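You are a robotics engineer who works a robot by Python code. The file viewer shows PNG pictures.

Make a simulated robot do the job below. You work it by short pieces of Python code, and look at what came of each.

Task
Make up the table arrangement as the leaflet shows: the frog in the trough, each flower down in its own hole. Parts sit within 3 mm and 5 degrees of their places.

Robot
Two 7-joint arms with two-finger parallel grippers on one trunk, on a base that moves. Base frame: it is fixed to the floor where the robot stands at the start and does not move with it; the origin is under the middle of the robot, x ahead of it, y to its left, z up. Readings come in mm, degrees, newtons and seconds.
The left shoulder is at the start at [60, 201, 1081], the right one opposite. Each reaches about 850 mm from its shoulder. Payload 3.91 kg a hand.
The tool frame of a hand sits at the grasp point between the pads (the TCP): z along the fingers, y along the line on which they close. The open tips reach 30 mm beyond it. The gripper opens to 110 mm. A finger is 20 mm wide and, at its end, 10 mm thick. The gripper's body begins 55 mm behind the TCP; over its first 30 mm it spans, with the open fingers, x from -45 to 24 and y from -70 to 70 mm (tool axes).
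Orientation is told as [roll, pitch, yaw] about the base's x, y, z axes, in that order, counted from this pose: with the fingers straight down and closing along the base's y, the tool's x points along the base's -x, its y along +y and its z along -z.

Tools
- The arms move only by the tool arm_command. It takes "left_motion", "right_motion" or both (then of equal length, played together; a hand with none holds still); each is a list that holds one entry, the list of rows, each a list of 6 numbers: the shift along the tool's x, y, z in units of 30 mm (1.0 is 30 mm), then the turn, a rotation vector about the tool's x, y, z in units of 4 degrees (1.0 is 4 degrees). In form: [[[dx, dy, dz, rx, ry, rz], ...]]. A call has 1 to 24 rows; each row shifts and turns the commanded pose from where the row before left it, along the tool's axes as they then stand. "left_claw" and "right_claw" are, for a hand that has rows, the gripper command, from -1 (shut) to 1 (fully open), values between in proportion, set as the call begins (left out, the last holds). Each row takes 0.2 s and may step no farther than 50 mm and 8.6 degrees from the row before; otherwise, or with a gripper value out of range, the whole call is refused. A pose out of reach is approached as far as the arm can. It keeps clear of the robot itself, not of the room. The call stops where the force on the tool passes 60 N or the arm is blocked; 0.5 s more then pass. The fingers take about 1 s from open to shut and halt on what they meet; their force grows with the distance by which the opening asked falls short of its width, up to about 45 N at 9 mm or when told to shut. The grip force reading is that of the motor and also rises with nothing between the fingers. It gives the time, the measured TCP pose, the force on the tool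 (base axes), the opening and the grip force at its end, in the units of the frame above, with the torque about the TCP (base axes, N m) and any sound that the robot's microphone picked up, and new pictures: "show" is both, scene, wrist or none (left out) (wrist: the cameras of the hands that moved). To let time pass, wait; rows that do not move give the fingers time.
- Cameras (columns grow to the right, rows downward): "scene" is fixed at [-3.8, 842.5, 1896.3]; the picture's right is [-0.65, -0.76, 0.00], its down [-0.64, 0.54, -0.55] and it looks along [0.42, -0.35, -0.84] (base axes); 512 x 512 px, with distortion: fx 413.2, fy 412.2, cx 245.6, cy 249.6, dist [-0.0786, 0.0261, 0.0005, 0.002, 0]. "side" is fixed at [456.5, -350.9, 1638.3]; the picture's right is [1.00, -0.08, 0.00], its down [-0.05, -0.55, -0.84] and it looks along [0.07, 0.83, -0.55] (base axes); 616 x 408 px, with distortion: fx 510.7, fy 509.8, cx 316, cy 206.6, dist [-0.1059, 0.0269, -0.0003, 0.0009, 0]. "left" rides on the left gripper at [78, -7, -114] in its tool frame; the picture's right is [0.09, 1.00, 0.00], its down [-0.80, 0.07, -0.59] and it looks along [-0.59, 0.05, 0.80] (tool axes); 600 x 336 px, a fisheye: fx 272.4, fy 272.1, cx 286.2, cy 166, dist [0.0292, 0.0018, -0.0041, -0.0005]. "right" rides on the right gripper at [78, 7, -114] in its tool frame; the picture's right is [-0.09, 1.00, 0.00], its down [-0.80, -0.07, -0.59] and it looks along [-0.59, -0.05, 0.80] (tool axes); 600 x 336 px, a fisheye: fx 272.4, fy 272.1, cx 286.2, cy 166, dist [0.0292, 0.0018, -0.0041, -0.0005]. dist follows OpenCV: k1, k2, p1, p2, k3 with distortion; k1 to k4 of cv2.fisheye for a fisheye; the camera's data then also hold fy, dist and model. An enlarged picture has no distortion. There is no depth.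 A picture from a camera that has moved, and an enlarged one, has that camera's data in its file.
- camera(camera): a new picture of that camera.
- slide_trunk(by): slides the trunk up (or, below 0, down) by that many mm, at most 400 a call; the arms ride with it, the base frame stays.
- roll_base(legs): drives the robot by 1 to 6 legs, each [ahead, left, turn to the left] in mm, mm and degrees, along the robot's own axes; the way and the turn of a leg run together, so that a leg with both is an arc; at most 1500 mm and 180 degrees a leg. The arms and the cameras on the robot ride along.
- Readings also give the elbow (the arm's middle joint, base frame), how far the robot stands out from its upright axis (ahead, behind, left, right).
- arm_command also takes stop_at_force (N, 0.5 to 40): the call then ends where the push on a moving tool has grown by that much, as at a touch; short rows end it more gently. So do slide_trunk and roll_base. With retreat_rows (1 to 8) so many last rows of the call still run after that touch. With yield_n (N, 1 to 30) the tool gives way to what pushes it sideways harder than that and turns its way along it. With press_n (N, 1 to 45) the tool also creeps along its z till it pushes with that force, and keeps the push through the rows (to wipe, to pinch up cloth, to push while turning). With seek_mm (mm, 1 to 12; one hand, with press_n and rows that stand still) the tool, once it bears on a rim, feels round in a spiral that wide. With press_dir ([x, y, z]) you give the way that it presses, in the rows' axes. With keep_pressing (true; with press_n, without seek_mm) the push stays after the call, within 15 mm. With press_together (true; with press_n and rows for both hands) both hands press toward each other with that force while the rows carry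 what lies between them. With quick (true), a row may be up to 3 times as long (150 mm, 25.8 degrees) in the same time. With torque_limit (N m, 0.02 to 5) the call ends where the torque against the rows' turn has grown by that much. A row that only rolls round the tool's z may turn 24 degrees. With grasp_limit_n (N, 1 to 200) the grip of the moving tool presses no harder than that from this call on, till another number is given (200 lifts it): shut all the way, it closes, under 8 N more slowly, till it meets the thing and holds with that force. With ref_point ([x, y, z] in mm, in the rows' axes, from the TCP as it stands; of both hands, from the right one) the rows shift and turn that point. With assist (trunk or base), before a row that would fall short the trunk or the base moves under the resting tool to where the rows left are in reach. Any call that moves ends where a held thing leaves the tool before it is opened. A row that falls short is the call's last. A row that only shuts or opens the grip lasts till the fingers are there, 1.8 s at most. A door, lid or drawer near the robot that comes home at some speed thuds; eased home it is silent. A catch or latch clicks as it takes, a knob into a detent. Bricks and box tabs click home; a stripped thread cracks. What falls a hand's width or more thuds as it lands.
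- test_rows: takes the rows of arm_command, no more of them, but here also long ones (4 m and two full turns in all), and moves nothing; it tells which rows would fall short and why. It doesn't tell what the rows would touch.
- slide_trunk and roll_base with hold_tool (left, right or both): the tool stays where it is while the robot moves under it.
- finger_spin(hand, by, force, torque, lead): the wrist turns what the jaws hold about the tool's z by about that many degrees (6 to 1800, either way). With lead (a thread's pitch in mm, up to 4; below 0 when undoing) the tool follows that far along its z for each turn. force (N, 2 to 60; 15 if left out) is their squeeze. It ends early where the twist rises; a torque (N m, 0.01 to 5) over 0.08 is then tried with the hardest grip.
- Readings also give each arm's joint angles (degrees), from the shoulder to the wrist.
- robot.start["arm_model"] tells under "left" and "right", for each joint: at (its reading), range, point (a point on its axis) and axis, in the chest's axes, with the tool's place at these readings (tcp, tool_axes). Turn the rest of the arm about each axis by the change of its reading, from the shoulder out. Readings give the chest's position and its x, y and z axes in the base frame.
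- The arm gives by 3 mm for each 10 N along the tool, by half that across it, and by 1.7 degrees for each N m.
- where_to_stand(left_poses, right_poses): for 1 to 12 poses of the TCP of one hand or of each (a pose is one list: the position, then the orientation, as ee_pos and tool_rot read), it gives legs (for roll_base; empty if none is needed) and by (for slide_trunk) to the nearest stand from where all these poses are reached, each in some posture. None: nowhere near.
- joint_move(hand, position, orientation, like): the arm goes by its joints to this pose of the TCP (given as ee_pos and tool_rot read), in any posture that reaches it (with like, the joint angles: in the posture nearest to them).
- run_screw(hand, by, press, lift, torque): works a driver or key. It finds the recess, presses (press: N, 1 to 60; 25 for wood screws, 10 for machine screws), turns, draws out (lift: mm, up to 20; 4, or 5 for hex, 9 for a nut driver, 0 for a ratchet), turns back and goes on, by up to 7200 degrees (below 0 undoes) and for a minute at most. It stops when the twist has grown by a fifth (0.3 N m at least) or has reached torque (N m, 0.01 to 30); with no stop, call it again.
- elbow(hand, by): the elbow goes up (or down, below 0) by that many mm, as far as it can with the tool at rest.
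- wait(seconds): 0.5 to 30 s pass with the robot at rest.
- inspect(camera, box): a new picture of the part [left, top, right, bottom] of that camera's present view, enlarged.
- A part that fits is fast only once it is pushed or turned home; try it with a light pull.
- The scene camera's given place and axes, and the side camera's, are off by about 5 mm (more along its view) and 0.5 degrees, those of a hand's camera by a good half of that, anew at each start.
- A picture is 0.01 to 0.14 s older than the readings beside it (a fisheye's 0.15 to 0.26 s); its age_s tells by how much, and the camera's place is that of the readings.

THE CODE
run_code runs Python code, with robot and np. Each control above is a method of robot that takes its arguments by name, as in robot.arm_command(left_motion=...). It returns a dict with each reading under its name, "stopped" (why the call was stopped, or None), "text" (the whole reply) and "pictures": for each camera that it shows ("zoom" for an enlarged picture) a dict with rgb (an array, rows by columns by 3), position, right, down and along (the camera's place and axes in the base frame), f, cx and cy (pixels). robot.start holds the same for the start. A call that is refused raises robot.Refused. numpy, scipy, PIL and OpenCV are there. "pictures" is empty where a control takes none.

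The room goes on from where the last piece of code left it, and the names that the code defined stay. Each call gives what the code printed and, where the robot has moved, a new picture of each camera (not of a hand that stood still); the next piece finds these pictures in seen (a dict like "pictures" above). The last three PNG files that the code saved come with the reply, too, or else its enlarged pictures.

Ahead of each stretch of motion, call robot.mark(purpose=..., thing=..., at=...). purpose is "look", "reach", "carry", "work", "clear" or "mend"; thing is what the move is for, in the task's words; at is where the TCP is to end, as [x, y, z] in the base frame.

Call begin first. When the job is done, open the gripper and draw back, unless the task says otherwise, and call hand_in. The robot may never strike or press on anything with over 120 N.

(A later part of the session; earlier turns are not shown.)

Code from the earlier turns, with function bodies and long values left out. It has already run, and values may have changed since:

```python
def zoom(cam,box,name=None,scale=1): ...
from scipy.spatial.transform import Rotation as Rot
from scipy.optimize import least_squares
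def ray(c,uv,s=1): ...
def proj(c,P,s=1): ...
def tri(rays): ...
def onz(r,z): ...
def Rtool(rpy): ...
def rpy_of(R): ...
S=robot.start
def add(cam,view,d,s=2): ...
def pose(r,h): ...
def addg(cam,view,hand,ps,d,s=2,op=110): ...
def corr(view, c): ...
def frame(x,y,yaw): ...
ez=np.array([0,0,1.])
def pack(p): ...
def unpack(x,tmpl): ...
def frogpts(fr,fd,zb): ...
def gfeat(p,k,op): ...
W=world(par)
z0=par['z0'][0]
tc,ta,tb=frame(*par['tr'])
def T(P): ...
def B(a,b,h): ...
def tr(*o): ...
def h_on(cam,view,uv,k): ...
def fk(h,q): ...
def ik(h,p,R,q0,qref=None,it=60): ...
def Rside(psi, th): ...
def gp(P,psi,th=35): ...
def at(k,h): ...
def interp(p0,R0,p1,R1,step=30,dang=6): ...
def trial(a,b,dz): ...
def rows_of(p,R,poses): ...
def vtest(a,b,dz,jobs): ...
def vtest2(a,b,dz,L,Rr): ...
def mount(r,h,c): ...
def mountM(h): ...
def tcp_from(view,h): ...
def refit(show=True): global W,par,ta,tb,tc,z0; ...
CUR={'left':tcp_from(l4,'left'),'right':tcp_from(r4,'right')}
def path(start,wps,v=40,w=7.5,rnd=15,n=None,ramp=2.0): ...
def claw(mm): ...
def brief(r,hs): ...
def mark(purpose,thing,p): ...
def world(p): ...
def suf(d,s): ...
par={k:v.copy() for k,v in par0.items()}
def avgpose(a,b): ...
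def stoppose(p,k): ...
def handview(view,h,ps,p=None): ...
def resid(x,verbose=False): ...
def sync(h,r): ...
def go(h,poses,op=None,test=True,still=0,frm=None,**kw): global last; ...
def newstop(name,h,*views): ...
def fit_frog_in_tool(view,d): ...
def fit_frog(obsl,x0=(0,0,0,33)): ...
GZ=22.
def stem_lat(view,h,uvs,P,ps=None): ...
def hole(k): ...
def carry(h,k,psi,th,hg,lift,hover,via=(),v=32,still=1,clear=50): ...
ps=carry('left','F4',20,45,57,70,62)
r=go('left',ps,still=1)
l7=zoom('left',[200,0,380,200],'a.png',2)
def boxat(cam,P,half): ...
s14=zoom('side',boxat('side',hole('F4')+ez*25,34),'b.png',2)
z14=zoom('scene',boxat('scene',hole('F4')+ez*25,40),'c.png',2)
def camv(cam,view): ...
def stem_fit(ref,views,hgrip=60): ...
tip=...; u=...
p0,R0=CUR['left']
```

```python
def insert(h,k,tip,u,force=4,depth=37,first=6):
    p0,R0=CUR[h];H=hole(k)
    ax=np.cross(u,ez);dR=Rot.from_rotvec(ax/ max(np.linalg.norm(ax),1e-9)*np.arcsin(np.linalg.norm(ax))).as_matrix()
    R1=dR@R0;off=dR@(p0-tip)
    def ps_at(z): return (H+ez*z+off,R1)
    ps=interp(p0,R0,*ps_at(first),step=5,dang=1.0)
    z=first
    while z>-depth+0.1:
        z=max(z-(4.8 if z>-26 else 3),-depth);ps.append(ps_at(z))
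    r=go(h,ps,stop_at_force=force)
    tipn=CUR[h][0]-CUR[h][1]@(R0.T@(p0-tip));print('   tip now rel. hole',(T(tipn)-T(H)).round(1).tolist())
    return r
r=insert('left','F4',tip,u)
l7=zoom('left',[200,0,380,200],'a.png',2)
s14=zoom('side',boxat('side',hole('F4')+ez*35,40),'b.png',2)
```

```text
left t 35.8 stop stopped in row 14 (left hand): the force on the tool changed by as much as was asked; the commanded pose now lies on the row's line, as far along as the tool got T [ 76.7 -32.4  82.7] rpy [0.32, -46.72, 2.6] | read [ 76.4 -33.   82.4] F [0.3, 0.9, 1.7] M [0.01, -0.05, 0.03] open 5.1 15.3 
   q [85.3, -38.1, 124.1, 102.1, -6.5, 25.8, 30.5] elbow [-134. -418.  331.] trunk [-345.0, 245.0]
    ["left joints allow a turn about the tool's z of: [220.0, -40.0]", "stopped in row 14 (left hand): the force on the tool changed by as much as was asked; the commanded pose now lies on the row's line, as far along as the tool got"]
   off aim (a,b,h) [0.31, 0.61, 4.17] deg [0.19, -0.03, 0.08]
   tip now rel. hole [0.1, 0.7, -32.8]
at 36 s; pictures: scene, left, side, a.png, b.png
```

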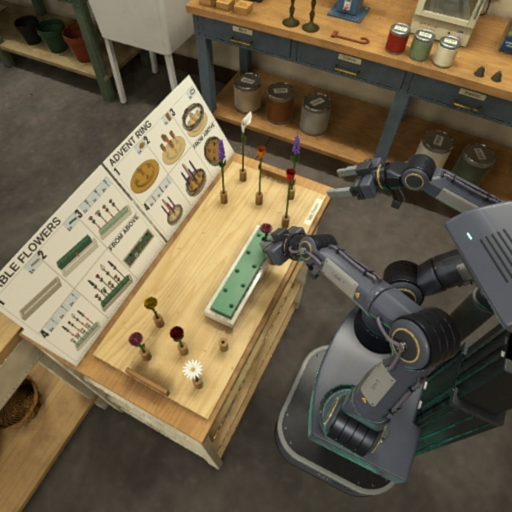

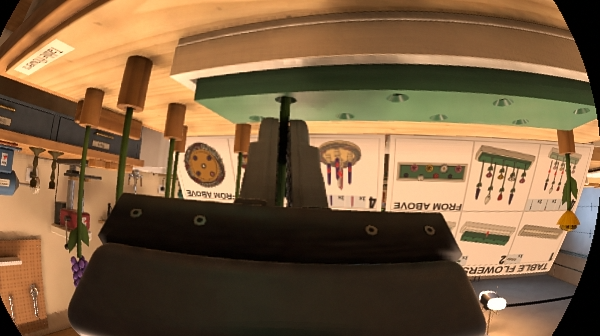

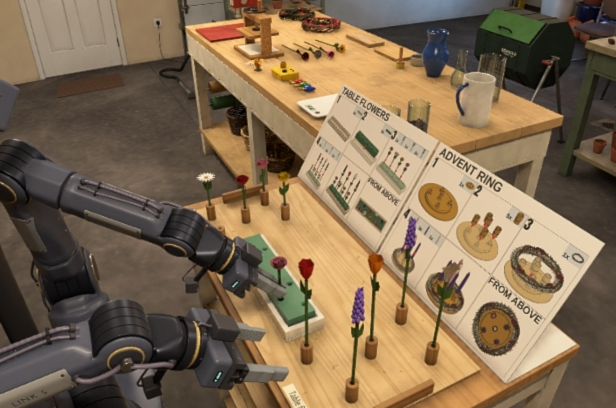

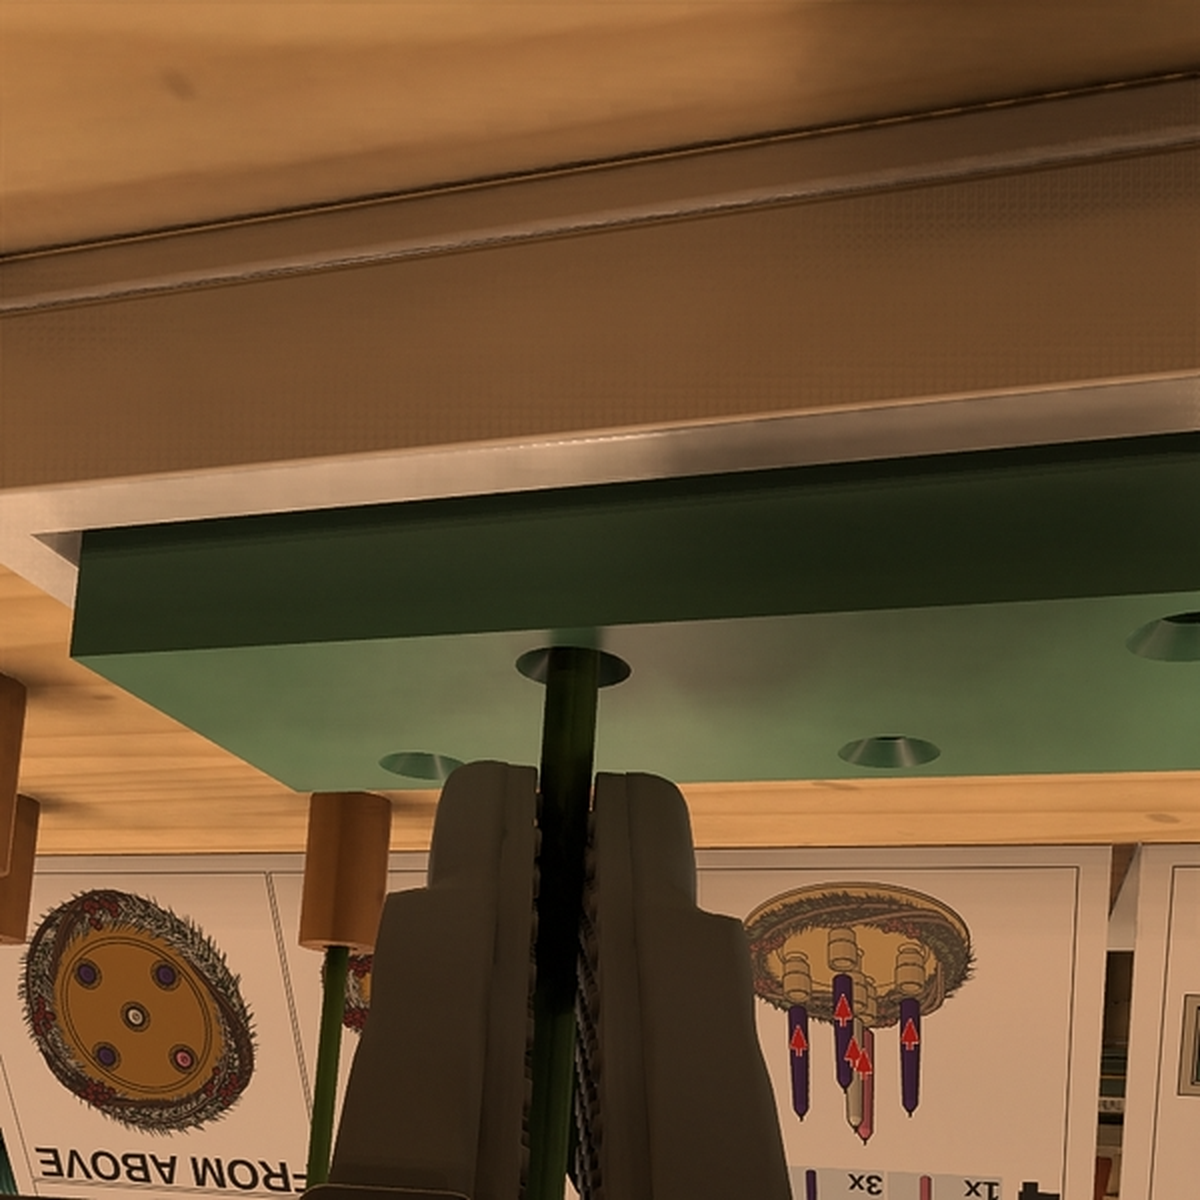

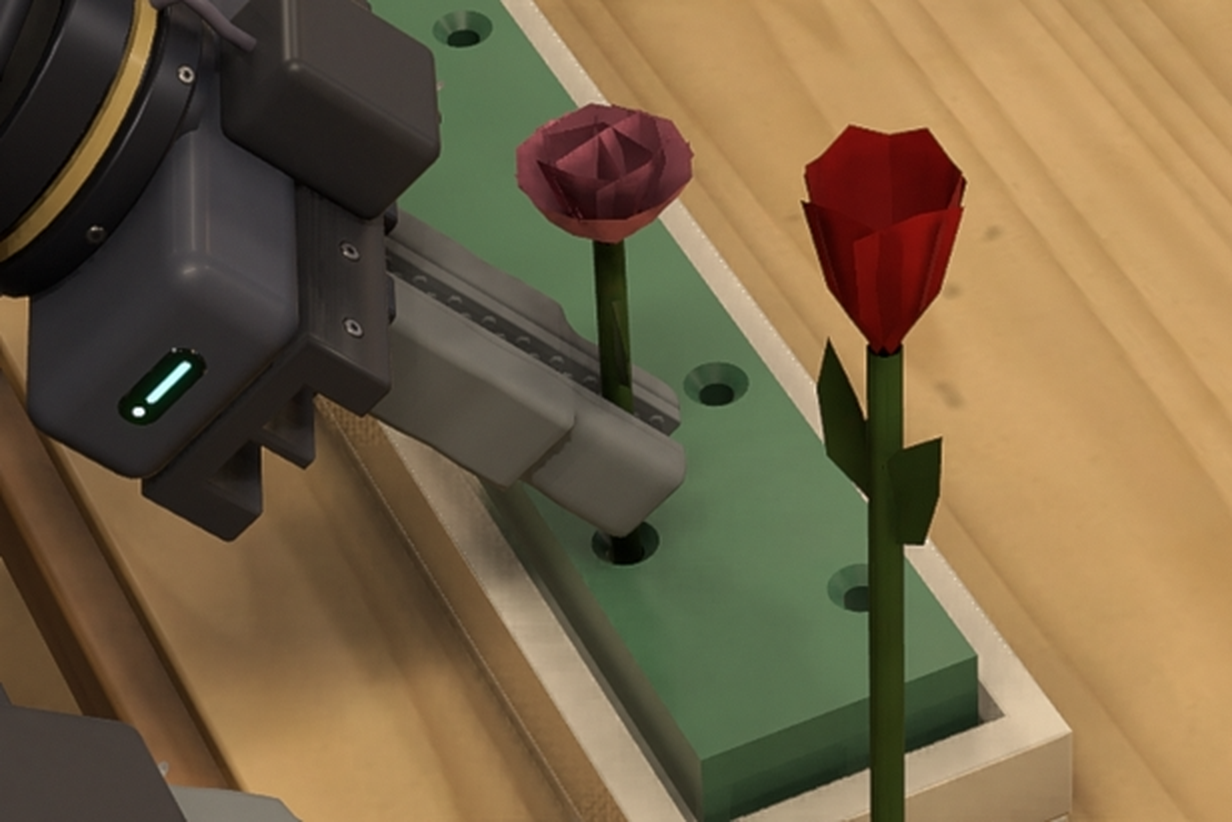

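```python
def boxpts(x,y,z,st=4):
    g=[np.linspace(a,b,max(2,int((b-a)/st)+1)) for a,b in(x,y,z)]
    P=np.stack(np.meshgrid(*g,indexing='ij'),-1);m=np.ones(P.shape[:3],bool);m[1:-1,1:-1,1:-1]=False
    return P[m]
def handpts(h,op):
    s=1 if h=='left' else -1;parts={}
    f=np.vstack([boxpts((-10,10),(op/2,op/2+10.5),(8,30),3),boxpts((-10,10),(op/2,op/2+16),(-45,8),3),boxpts((-14,14),(op/2,op/2+17),(-55,-45))])
    parts['finger']=np.vstack([f,f*[1,-1,1]])
    parts['body']=np.vstack([boxpts((-24,24),(-55,55),(-100,-55)),boxpts((-46,-24),(-20,20),(-105,-62))])
    parts['cam']=np.vstack([boxpts((68,102),(-7*s-15,-7*s+15),(-143,-106)),boxpts((40,80),(-12,12),(-142,-128))])
    t=np.linspace(0,2*np.pi,40)
    parts['wrist']=np.vstack([np.c_[43*np.cos(t),43*np.sin(t),np.full(40,z)] for z in np.arange(-180,-99,8)]+[np.c_[60*np.cos(t)*np.cos(e),60*np.sin(t)*np.cos(e),np.full(40,-205+60*np.sin(e))] for e in np.linspace(-1.4,1.4,15)])
    return parts
SHAPE={'rose':[(3,0,70),(14,74,102),(19,108,132)],'daisy':[(3,0,84),(14,86,112),(26,115,128)],'tul':[(3,0,153),(14,155,190),(17,195,234)],'lav':[(3,0,152),(14,155,182),(13,182,258)],'calla':[(3,0,155),(15,157,190),(15,197,215),(28,215,263)]}
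KIND={'pinkA':'rose','pinkB':'rose','yellow':'rose','redrose':'rose','daisy':'daisy','redtul':'tul','orange':'tul','lavA':'lav','lavB':'lav','calla':'calla'}
WHERE={k:np.r_[T(W[k])[:2],0] for k in KIND}
def placed(f,k): WHERE[f]=np.r_[T(hole(k))[:2],10.5]
def dcyl(P,c,r,h0,h1):
    dr=np.hypot(P[:,0]-c[0],P[:,1]-c[1])-r;dz=np.maximum(h0+c[2]-P[:,2],P[:,2]-h1-c[2])
    return np.where((dr>0)&(dz>0),np.hypot(dr,dz),np.maximum(dr,dz)).min()
def dbox(P,lo,hi):
    d=np.maximum(np.array(lo)-P,P-np.array(hi));return (np.linalg.norm(np.maximum(d,0),axis=1)+np.minimum(d.max(1),0)).min()
def check(h,ps,op,held=None,below=None,lim=14,frm=None):
    parts=handpts(h,op);res={};prev=frm or CUR[h]
    if held:
        G=np.array([0,0,GZ]);up=prev[1].T@ez;e1=np.array([0,1.,0]);e2=np.cross(up,e1);t=np.linspace(0,2*np.pi,12)
        parts['held']=np.vstack([G+up*(hh-below)+r*(np.outer(np.cos(t),e1)+np.outer(np.sin(t),e2)) for r,h0,h1 in SHAPE[KIND[held]] for hh in np.arange(h0,h1+1,5)])
    for i,nx in enumerate(ps):
        for p,R in interp(*prev,*nx,step=8,dang=2):
            for pn,X in parts.items():
                P=T(X@R.T+p);c=[]
                for k in KIND:
                    if k!=held: c+=[(k+str(j),dcyl(P,WHERE[k],*s)) for j,s in enumerate(SHAPE[KIND[k]])]
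                    if not(pn=='held' and k==held): c.append(('holder '+k,dcyl(P,np.r_[T(W[k])[:2],0],11.5,0,40.5)))
                c+=[('frog',dbox(P,(-142,-29,0),(142,29,43))),('trough',dbox(P,(-155,-42,0),(155,42,28.5))),('handleL',dbox(P,(-382,15,0),(-366,133,32))),('handleR',dbox(P,(366,15,0),(382,133,32)))]
                if pn!='held': c.append(('table',dbox(P,(-430,-110,-50),(430,450,0))))
                c.append(('leaflet',((262+0.56*(P[:,2]+14)-P[:,1])*0.87).min()))
                for k,d in c:
                    if d<lim and d<res.get((pn,k),(99,))[0]: res[(pn,k)]=(round(float(d),1),i)
        prev=nx
    print('   near:',res)
placed('pinkA','F4')
def leave_and_reach(h,g,back=70,pre=70,via=(),v=36,rnd=16):
    p0,R0=CUR[h]
    wps=[(p0-R0[:,2]*back,R0)]+list(via)+[(g[0]-g[1][:,2]*pre,g[1]),g]
    return path(CUR[h],wps,v=v,w=7,rnd=rnd,ramp=2.5)
g=gp(at('yellow',57),-35,45)
ps=leave_and_reach('left',g,back=75)
print(len(ps),[T(p).round().tolist() for p,R in ps]);check('left',ps,30)
print(robot.test_rows(left_motion=[rows_of(*CUR['left'],ps)])['text'])
```

```text
14 [[73.0, -42.0, 92.0], [66.0, -61.0, 111.0], [48.0, -75.0, 132.0], [18.0, -57.0, 132.0], [-11.0, -38.0, 131.0], [-40.0, -19.0, 129.0], [-69.0, -0.0, 128.0], [-98.0, 19.0, 127.0], [-127.0, 38.0, 125.0], [-156.0, 57.0, 124.0], [-184.0, 77.0, 120.0], [-203.0, 98.0, 102.0], [-215.0, 114.0, 82.0], [-220.0, 122.0, 73.0]]
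   near: {('finger', 'pinkA0'): (11.6, 0), ('finger', 'pinkA1'): (0.9, 0), ('finger', 'pinkA2'): (13.0, 3), ('finger', 'yellow1'): (1.3, 13), ('body', 'redrose2'): (9.2, 13), ('finger', 'yellow0'): (12.0, 12), ('finger', 'holder yellow'): (5.2, 13)}
every row is in reach
at 36 s; pictures: scene, side
```

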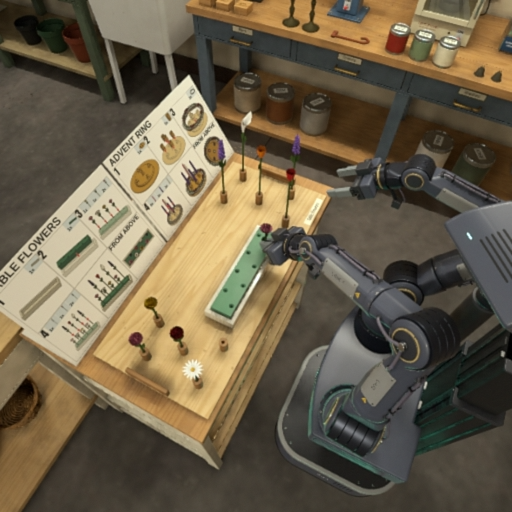

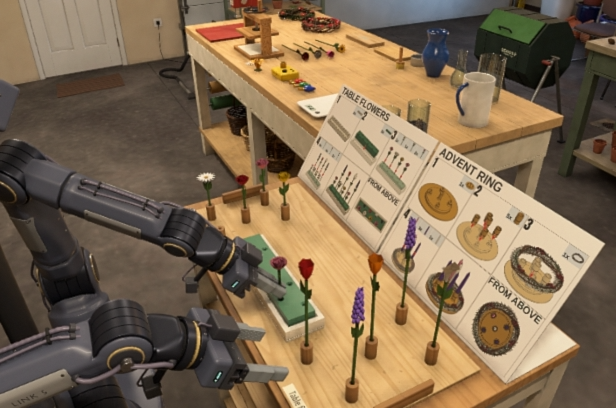

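```python
def release(h,thing,op=34):
    p0,R0=CUR[h];mark('clear',thing,p0-R0[:,2]*80)
    r=go(h,[],op=op,still=1)
    if r[h+'_opening']<op-8:
        r=robot.wait(seconds=0.5);sync(h,r);print('   opening',r[h+'_opening'])
    assert r[h+'_opening']>op-8
release('left','pink flower')
g=gp(at('yellow',57),-40,45)
mark('reach','yellow flower',g[0])
ps=leave_and_reach('left',g,back=85);check('left',ps,34)
r=go('left',ps,still=1)
l8=zoom('left',[200,0,380,200],'a.png',2)
s15=zoom('side',[200,160,330,310],'b.png',2)
z15=zoom('scene',boxat('scene',at('yellow',60),40),'c.png',2)
```

```text
left t 36.5 stop None T [ 76.6 -32.2  82.1] rpy [0.31, -46.65, 2.58] | read [ 75.6 -32.2  82.2] F [-0.4, -0.2, 0.3] M [0.0, 0.01, 0.0] open 34.1 0.0 
   q [85.5, -38.1, 124.2, 102.1, -6.5, 25.7, 30.4] elbow [-135. -419.  334.] trunk [-345.0, 245.0]
    ["left joints allow a turn about the tool's z of: [220.0, -40.0]"]
   near: {('finger', 'pinkA0'): (13.8, 0), ('finger', 'pinkA1'): (3.0, 1), ('finger', 'yellow1'): (3.2, 12), ('finger', 'holder yellow'): (6.7, 13), ('body', 'redrose2'): (13.9, 13)}
left t 40.0 stop None T [-218.8  121.7   73.9] rpy [-0.04, -44.96, 62.76] | read [-219.3  121.2   74.5] F [-0.3, -0.3, -0.7] M [-0.01, 0.0, -0.01] open 34.1 0.2 
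   q [114.5, -51.5, 105.3, 86.4, -4.2, 41.9, 50.6] elbow [ -87. -288.  292.] trunk [-345.0, 245.0]
    ["left joints allow a turn about the tool's z of: [250.0, -160.0]"]
   off aim (a,b,h) [0.55, -0.8, 1.34] deg [-0.05, -0.01, -0.09]
at 40 s; pictures: scene, left, side, a.png, b.png, c.png
```

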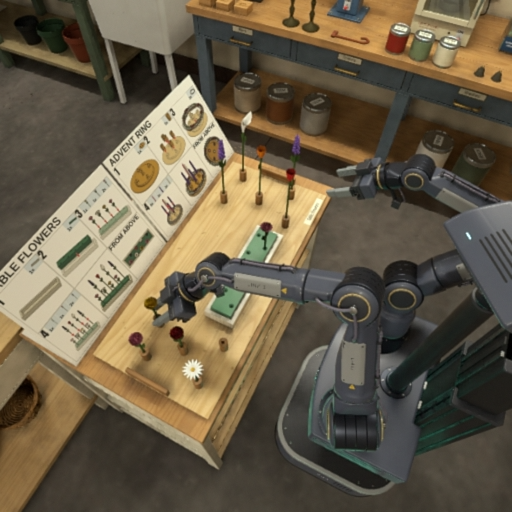

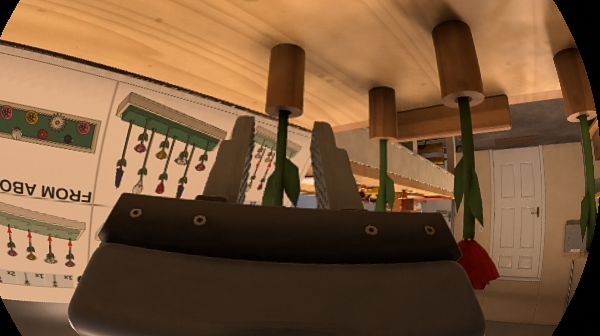

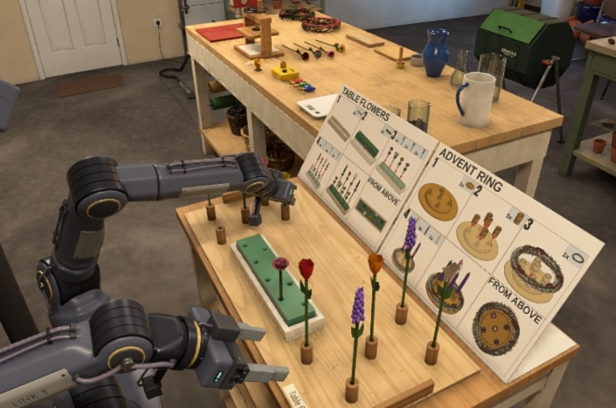

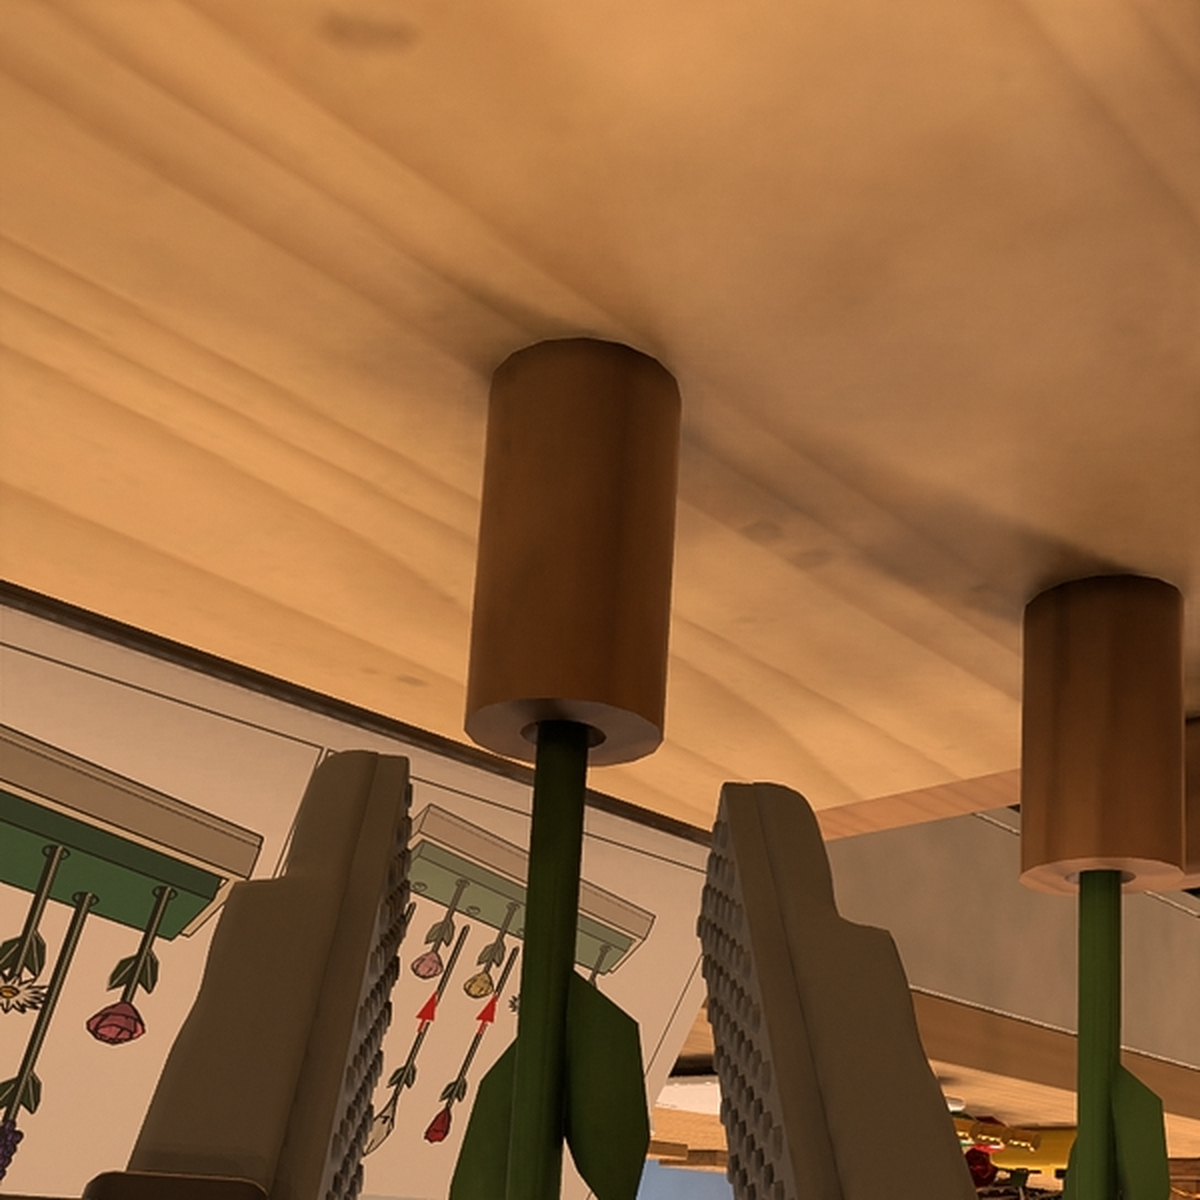

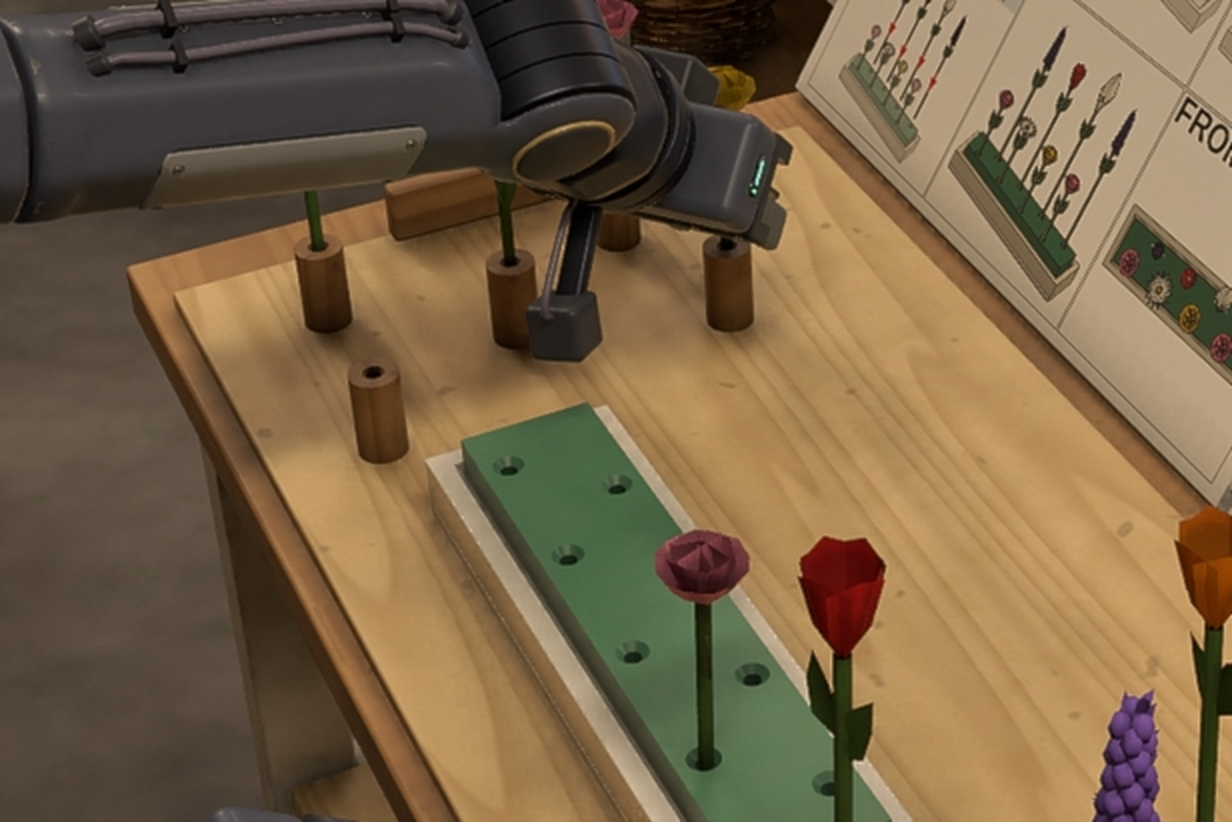

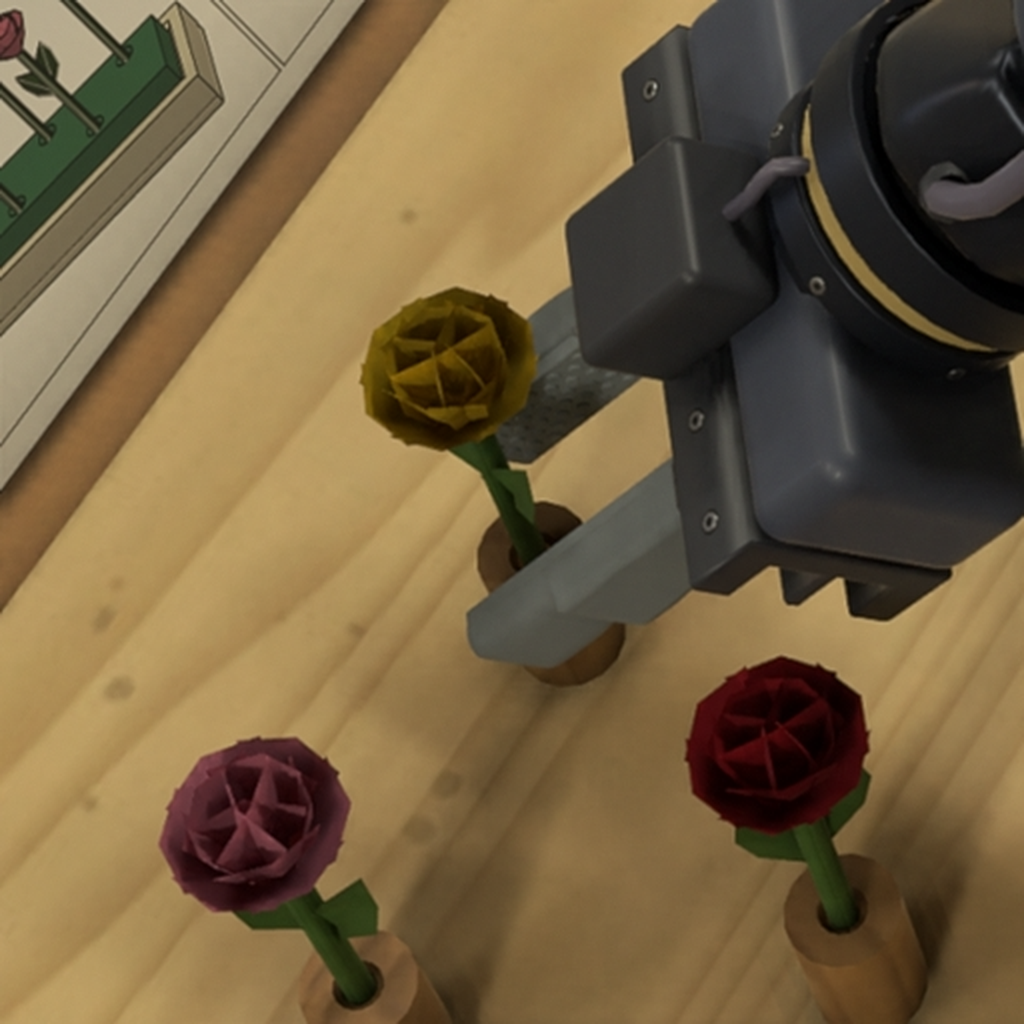

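```python
def centre(view,h,k,uvhold,uvstem,psi,th,hg):
    p0,R0=CUR[h]
    X=stem_lat(view,h,[uvhold]+list(uvstem),W[k]);y=(X-p0)@R0[:,1]
    dz=(z0+40.5)-X[0][2]
    print('   lateral holder/stem',y.round(2).tolist(),'heights',T(X)[:,2].round(1).tolist())
    g=gp(np.r_[W[k][:2],z0+hg],psi,th)
    p=g[0]+R0[:,1]*(np.mean([y[0],y[1:].mean()])-(g[0]-p0)@R0[:,1])
    p[2]-=np.clip(dz,-2,2)*0.5
    print('   correction',(T(p)-T(p0)).round(2).tolist())
    return p,g[1]
def grip(h,g,lim=14):
    r=go(h,[g],op=0,still=1,grasp_limit_n=lim)
    for _ in range(3):
        if r[h+'_grasp_force']>8 and r[h+'_opening']<8: break
        r=go(h,[],op=0,still=1)
    assert 3<r[h+'_opening']<8
    return r
g=centre(l8,'left','yellow',(564.5,732),[(561,760),(549.5,950)],-40,45,57)
r=grip('left',g)
mark('carry','yellow flower',gp(np.r_[hole('F3')[:2],z0+67],10,45)[0])
ps=carry('left','F3',10,45,57,66,56)
check('left',ps,5,held='yellow',below=57)
print(robot.test_rows(left_motion=[rows_of(*CUR['left'],ps)])['text'])
```

```text
lateral holder/stem [-0.52, -0.71, -0.59] heights [40.8, 44.1, 66.1]
   correction [-0.17, 1.11, -1.21]
left t 40.8 stop None T [-219.7  124.    72.7] rpy [0.3, -44.84, 62.66] | read [-220.1  123.7   73.2] F [0.4, -0.2, -1.6] M [0.03, 0.0, 0.01] open 25.4 0.0 
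   q [114.9, -51.8, 105.6, 86.0, -4.1, 42.0, 50.6] elbow [ -84. -290.  289.] trunk [-345.0, 245.0]
    ["left joints allow a turn about the tool's z of: [250.0, -160.0]"]
   off aim (a,b,h) [-0.71, 1.26, 0.01] deg [-0.04, 0.26, 0.04]
left t 41.8 stop None T [-219.2  122.7   73.3] rpy [0.14, -44.8, 62.89] | read [-219.7  121.3   73.6] F [-4.3, 0.9, -0.2] M [-0.02, -0.06, 0.03] open 10.7 1.8 
   q [114.8, -51.8, 105.5, 86.1, -4.0, 42.2, 50.6] elbow [ -84. -290.  289.] trunk [-345.0, 245.0]
    ["left joints allow a turn about the tool's z of: [250.0, -160.0]"]
left t 42.2 stop None T [-218.8  122.8   73.3] rpy [0.22, -44.78, 62.85] | read [-220.   122.7   74.1] F [-1.2, 0.0, 0.1] M [0.02, 0.02, -0.02] open 4.5 40.0 
   q [114.9, -51.8, 105.6, 86.0, -3.9, 42.2, 50.6] elbow [ -84. -290.  289.] trunk [-345.0, 245.0]
    ["left joints allow a turn about the tool's z of: [250.0, -160.0]"]
16 [[-219.0, 123.0, 78.0], [-219.0, 123.0, 88.0], [-219.0, 123.0, 100.0], [-219.0, 123.0, 112.0], [-219.0, 123.0, 123.0], [-213.0, 119.0, 136.0], [-190.0, 103.0, 139.0], [-165.0, 87.0, 139.0], [-141.0, 71.0, 139.0], [-117.0, 54.0, 139.0], [-93.0, 38.0, 139.0], [-68.0, 22.0, 139.0], [-44.0, 5.0, 139.0], [-20.0, -11.0, 139.0], [4.0, -27.0, 138.0], [13.0, -33.0, 129.0]]
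   near: {('finger', 'holder yellow'): (9.5, 0), ('held', 'frog'): (13.0, 15)}
every row is in reach
at 42 s; pictures: scene, left, side
```

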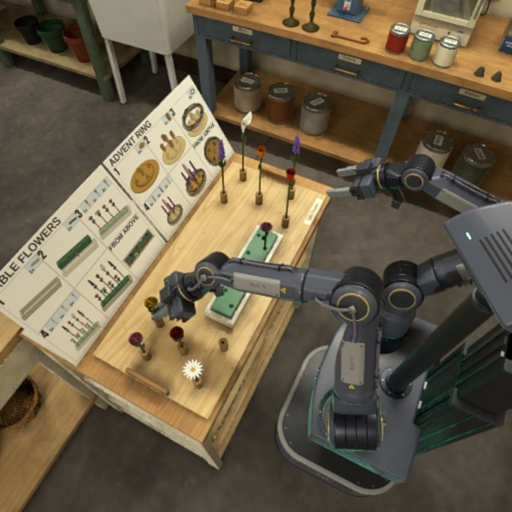

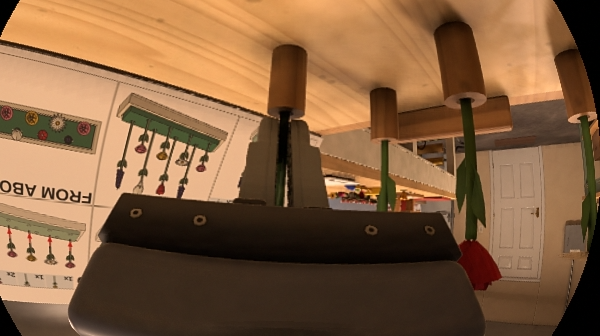

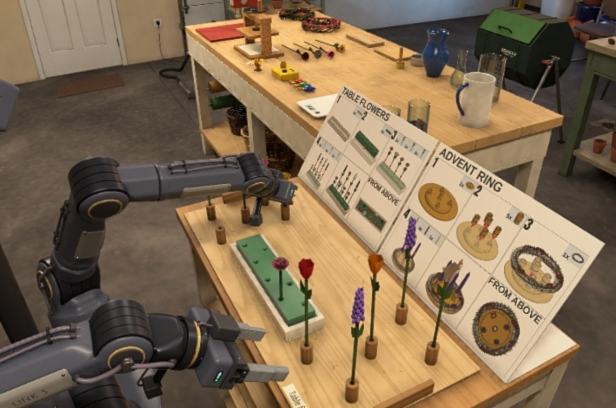

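```python
r=go('left',ps,still=1)
def looks(h,k,dz=25):
    a=zoom(h,[200,0,380,200],'a.png',2)
    b=zoom('side',boxat('side',hole(k)+ez*dz,34),'b.png',2)
    c=zoom('scene',boxat('scene',hole(k)+ez*dz,40),'c.png',2)
    return a,b,c
va,vb,vc=looks('left','F3')
```

```text
left t 45.9 stop None T [ 13.9 -33.3 127. ] rpy [0.43, -45.24, 12.66] | read [ 13.3 -34.2 127.4] F [-0.4, 1.0, 0.6] M [-0.01, 0.03, 0.0] open 4.7 15.2 
   q [77.7, -33.3, 112.5, 101.6, -10.4, 36.7, 35.1] elbow [-167. -440.  339.] trunk [-345.0, 245.0]
    ["left joints allow a turn about the tool's z of: [230.0, -50.0]"]
   off aim (a,b,h) [0.8, -0.29, -1.58] deg [0.35, -0.17, 0.14]
at 46 s; pictures: scene, left, side, a.png, b.png, c.png
```

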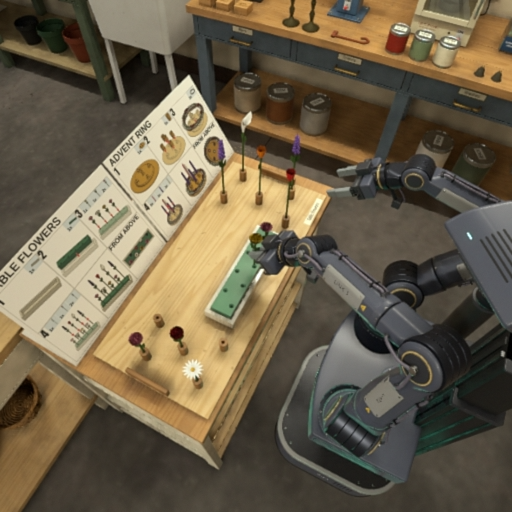

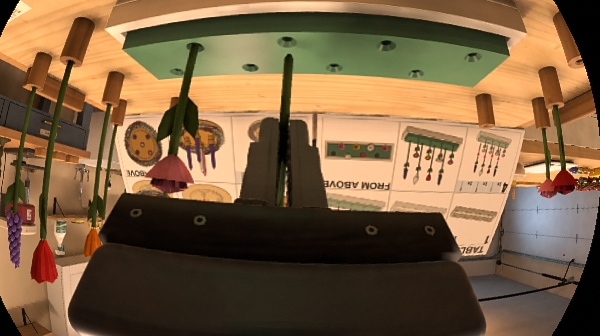

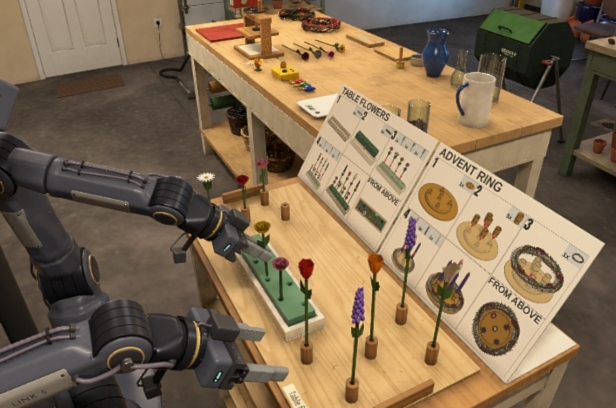

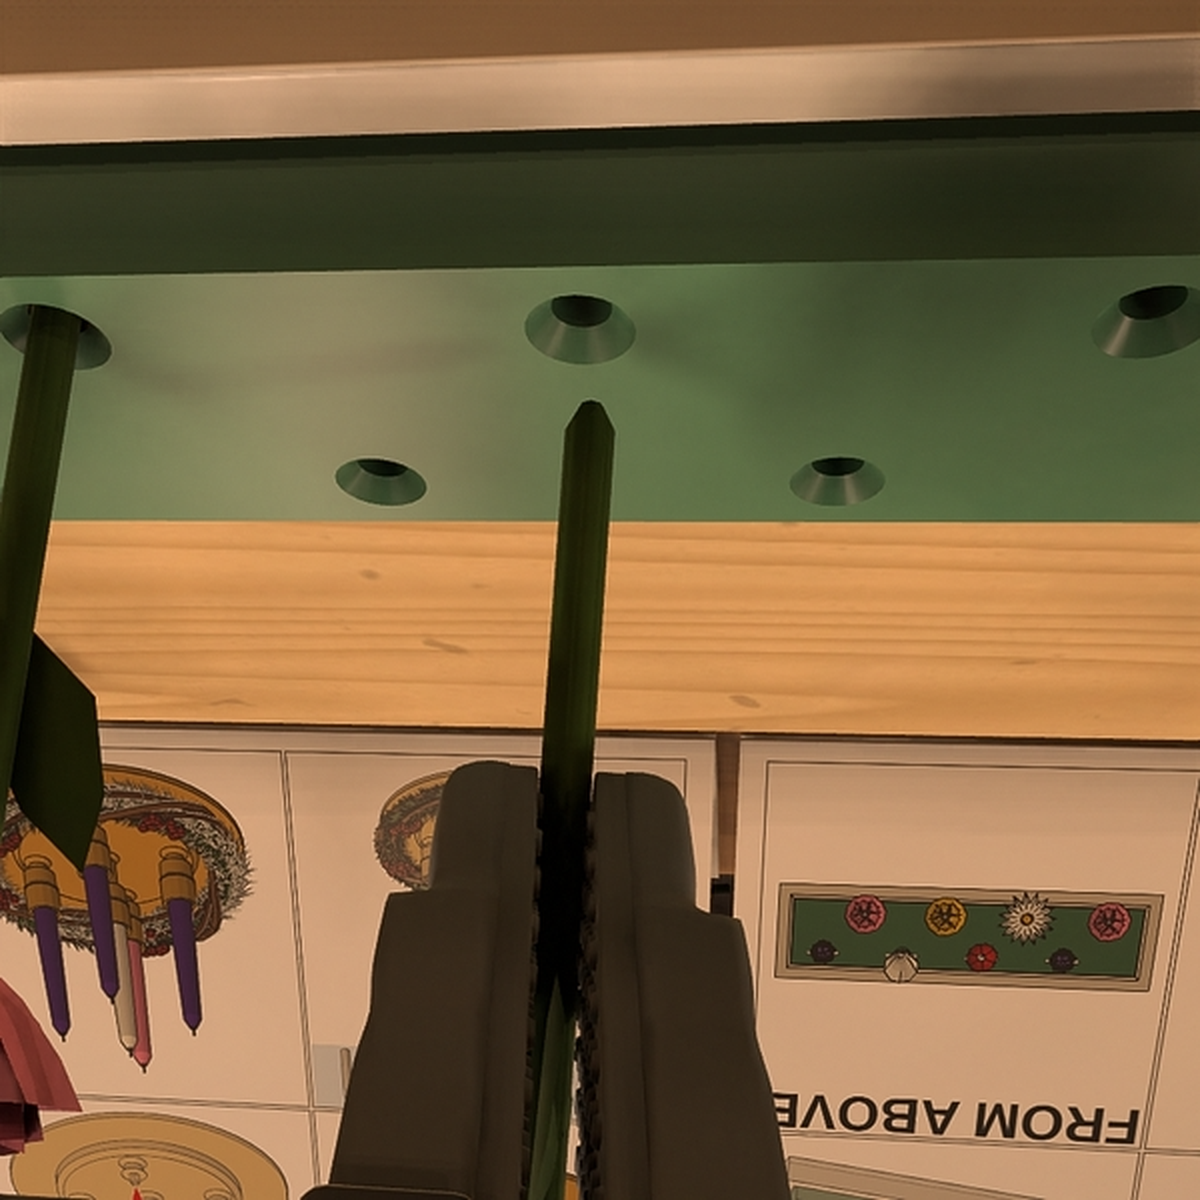

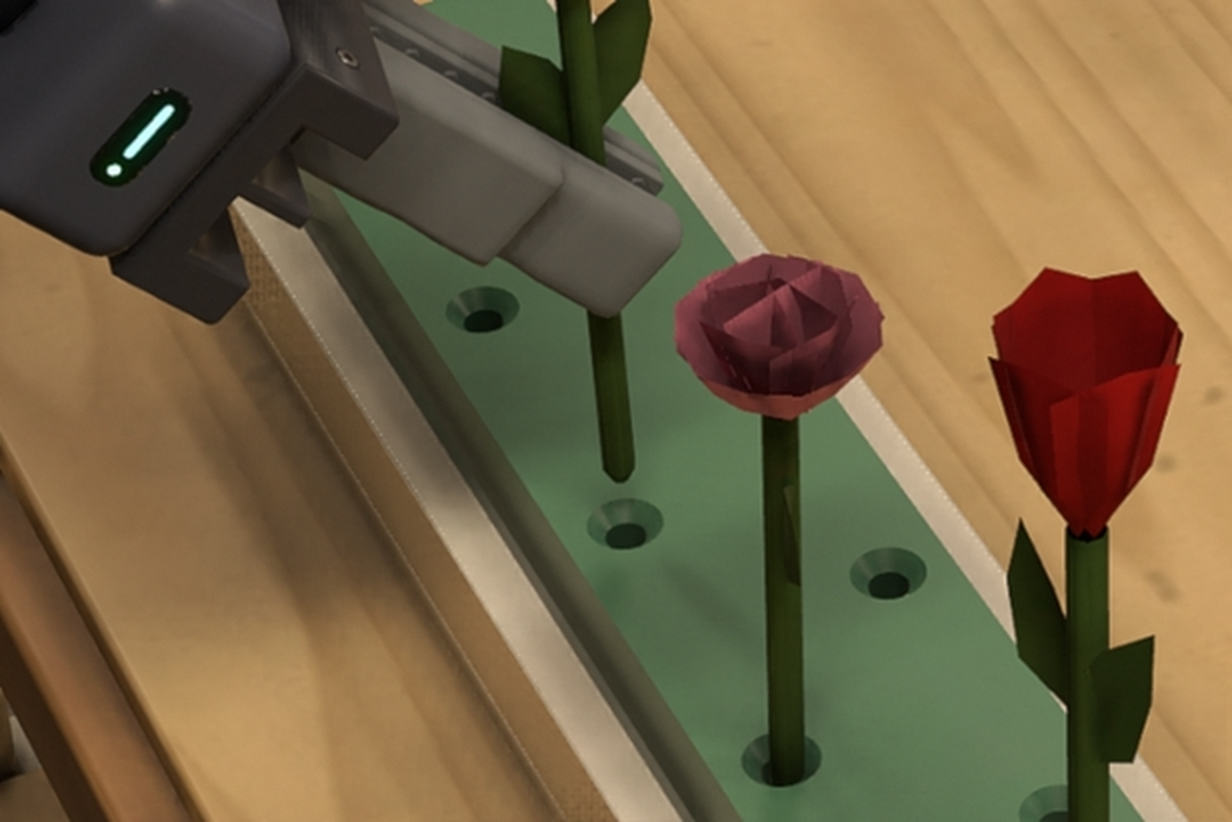

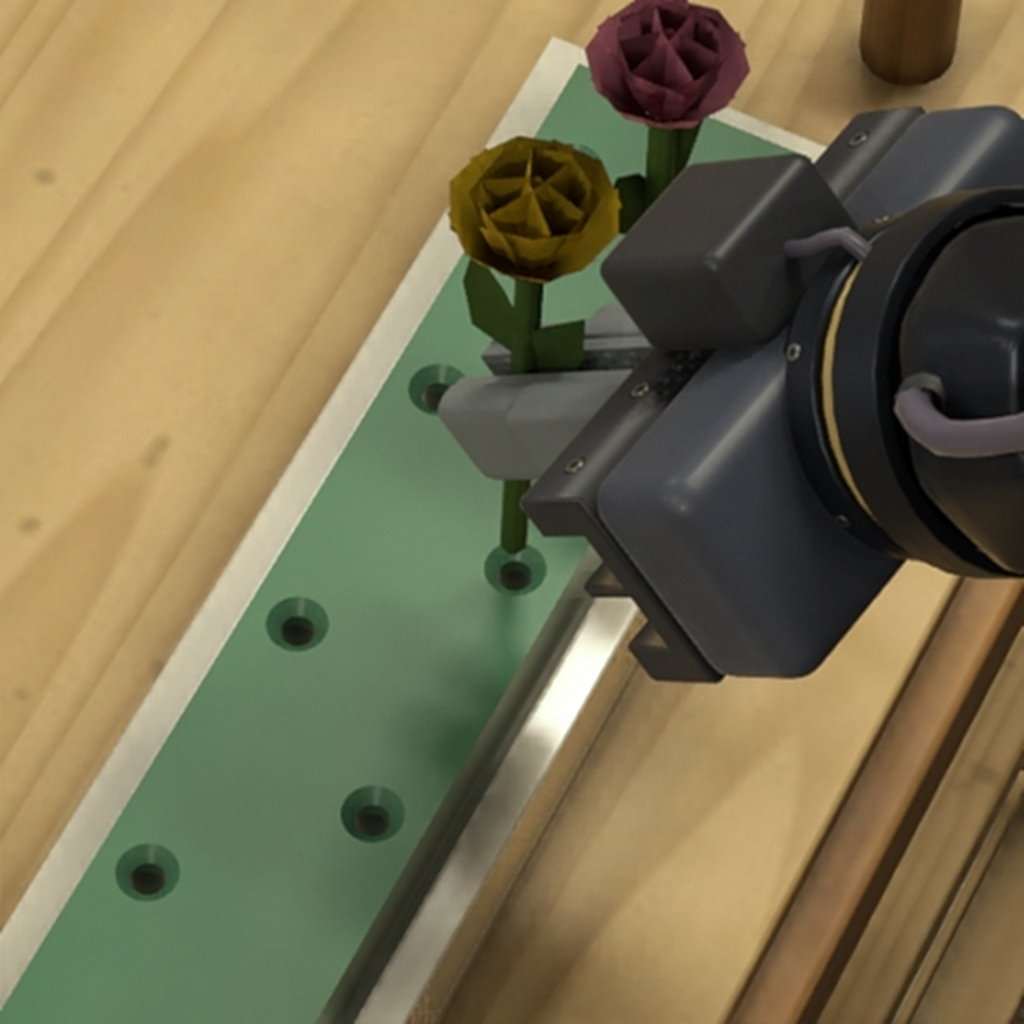

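```python
tip,u=stem_fit(hole('F3'),[('left',va,(580,329),[(588.5,450),(569,750)],(592,402)),('side',vb,(625,523),[(616,450),(573.5,10)],(619,478)),('scene',vc,(515,569),[(528.5,300),(513.5,530)],None)])
assert np.linalg.norm((tip-hole('F3'))[:2])<4 and u[2]>0.997
r=insert('left','F3',tip,u,first=4)
va=zoom('left',[200,0,380,200],'a.png',2)
```

```text
shift left [-1.45, 1.94, -1.36]
  shift side [-0.02, 0.13, 0.15]
  shift scene [-0.08, -0.05, -0.02]
tip off (a,b,h) [-1.98, 0.06, 9.04] lean (a,b) deg [0.59, -1.2] res [-0.02, 0.29, 0.02, -0.1, -0.01, -0.12, -0.15, -0.11, -0.05, -0.05, -0.17, -0.19]
left t 47.7 stop stopped in row 6 (left hand): the force on the tool changed by as much as was asked; the commanded pose now lies on the row's line, as far along as the tool got T [ 14.8 -32.  111.1] rpy [-0.26, -44.23, 13.07] | read [ 14.  -31.8 111.6] F [-0.6, 0.9, 0.2] M [0.07, 0.06, 0.02] open 4.7 15.2 
   q [79.6, -34.1, 113.9, 102.7, -8.8, 35.1, 34.6] elbow [-162. -434.  338.] trunk [-346.0, 244.0]
    ["left joints allow a turn about the tool's z of: [230.0, -50.0]", "stopped in row 6 (left hand): the force on the tool changed by as much as was asked; the commanded pose now lies on the row's line, as far along as the tool got"]
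   off aim (a,b,h) [-0.23, -0.22, 29.85] deg [0.3, -0.0, -0.08]
   tip now rel. hole [-0.6, -0.1, -7.1]
at 48 s; pictures: scene, left, side, a.png
```

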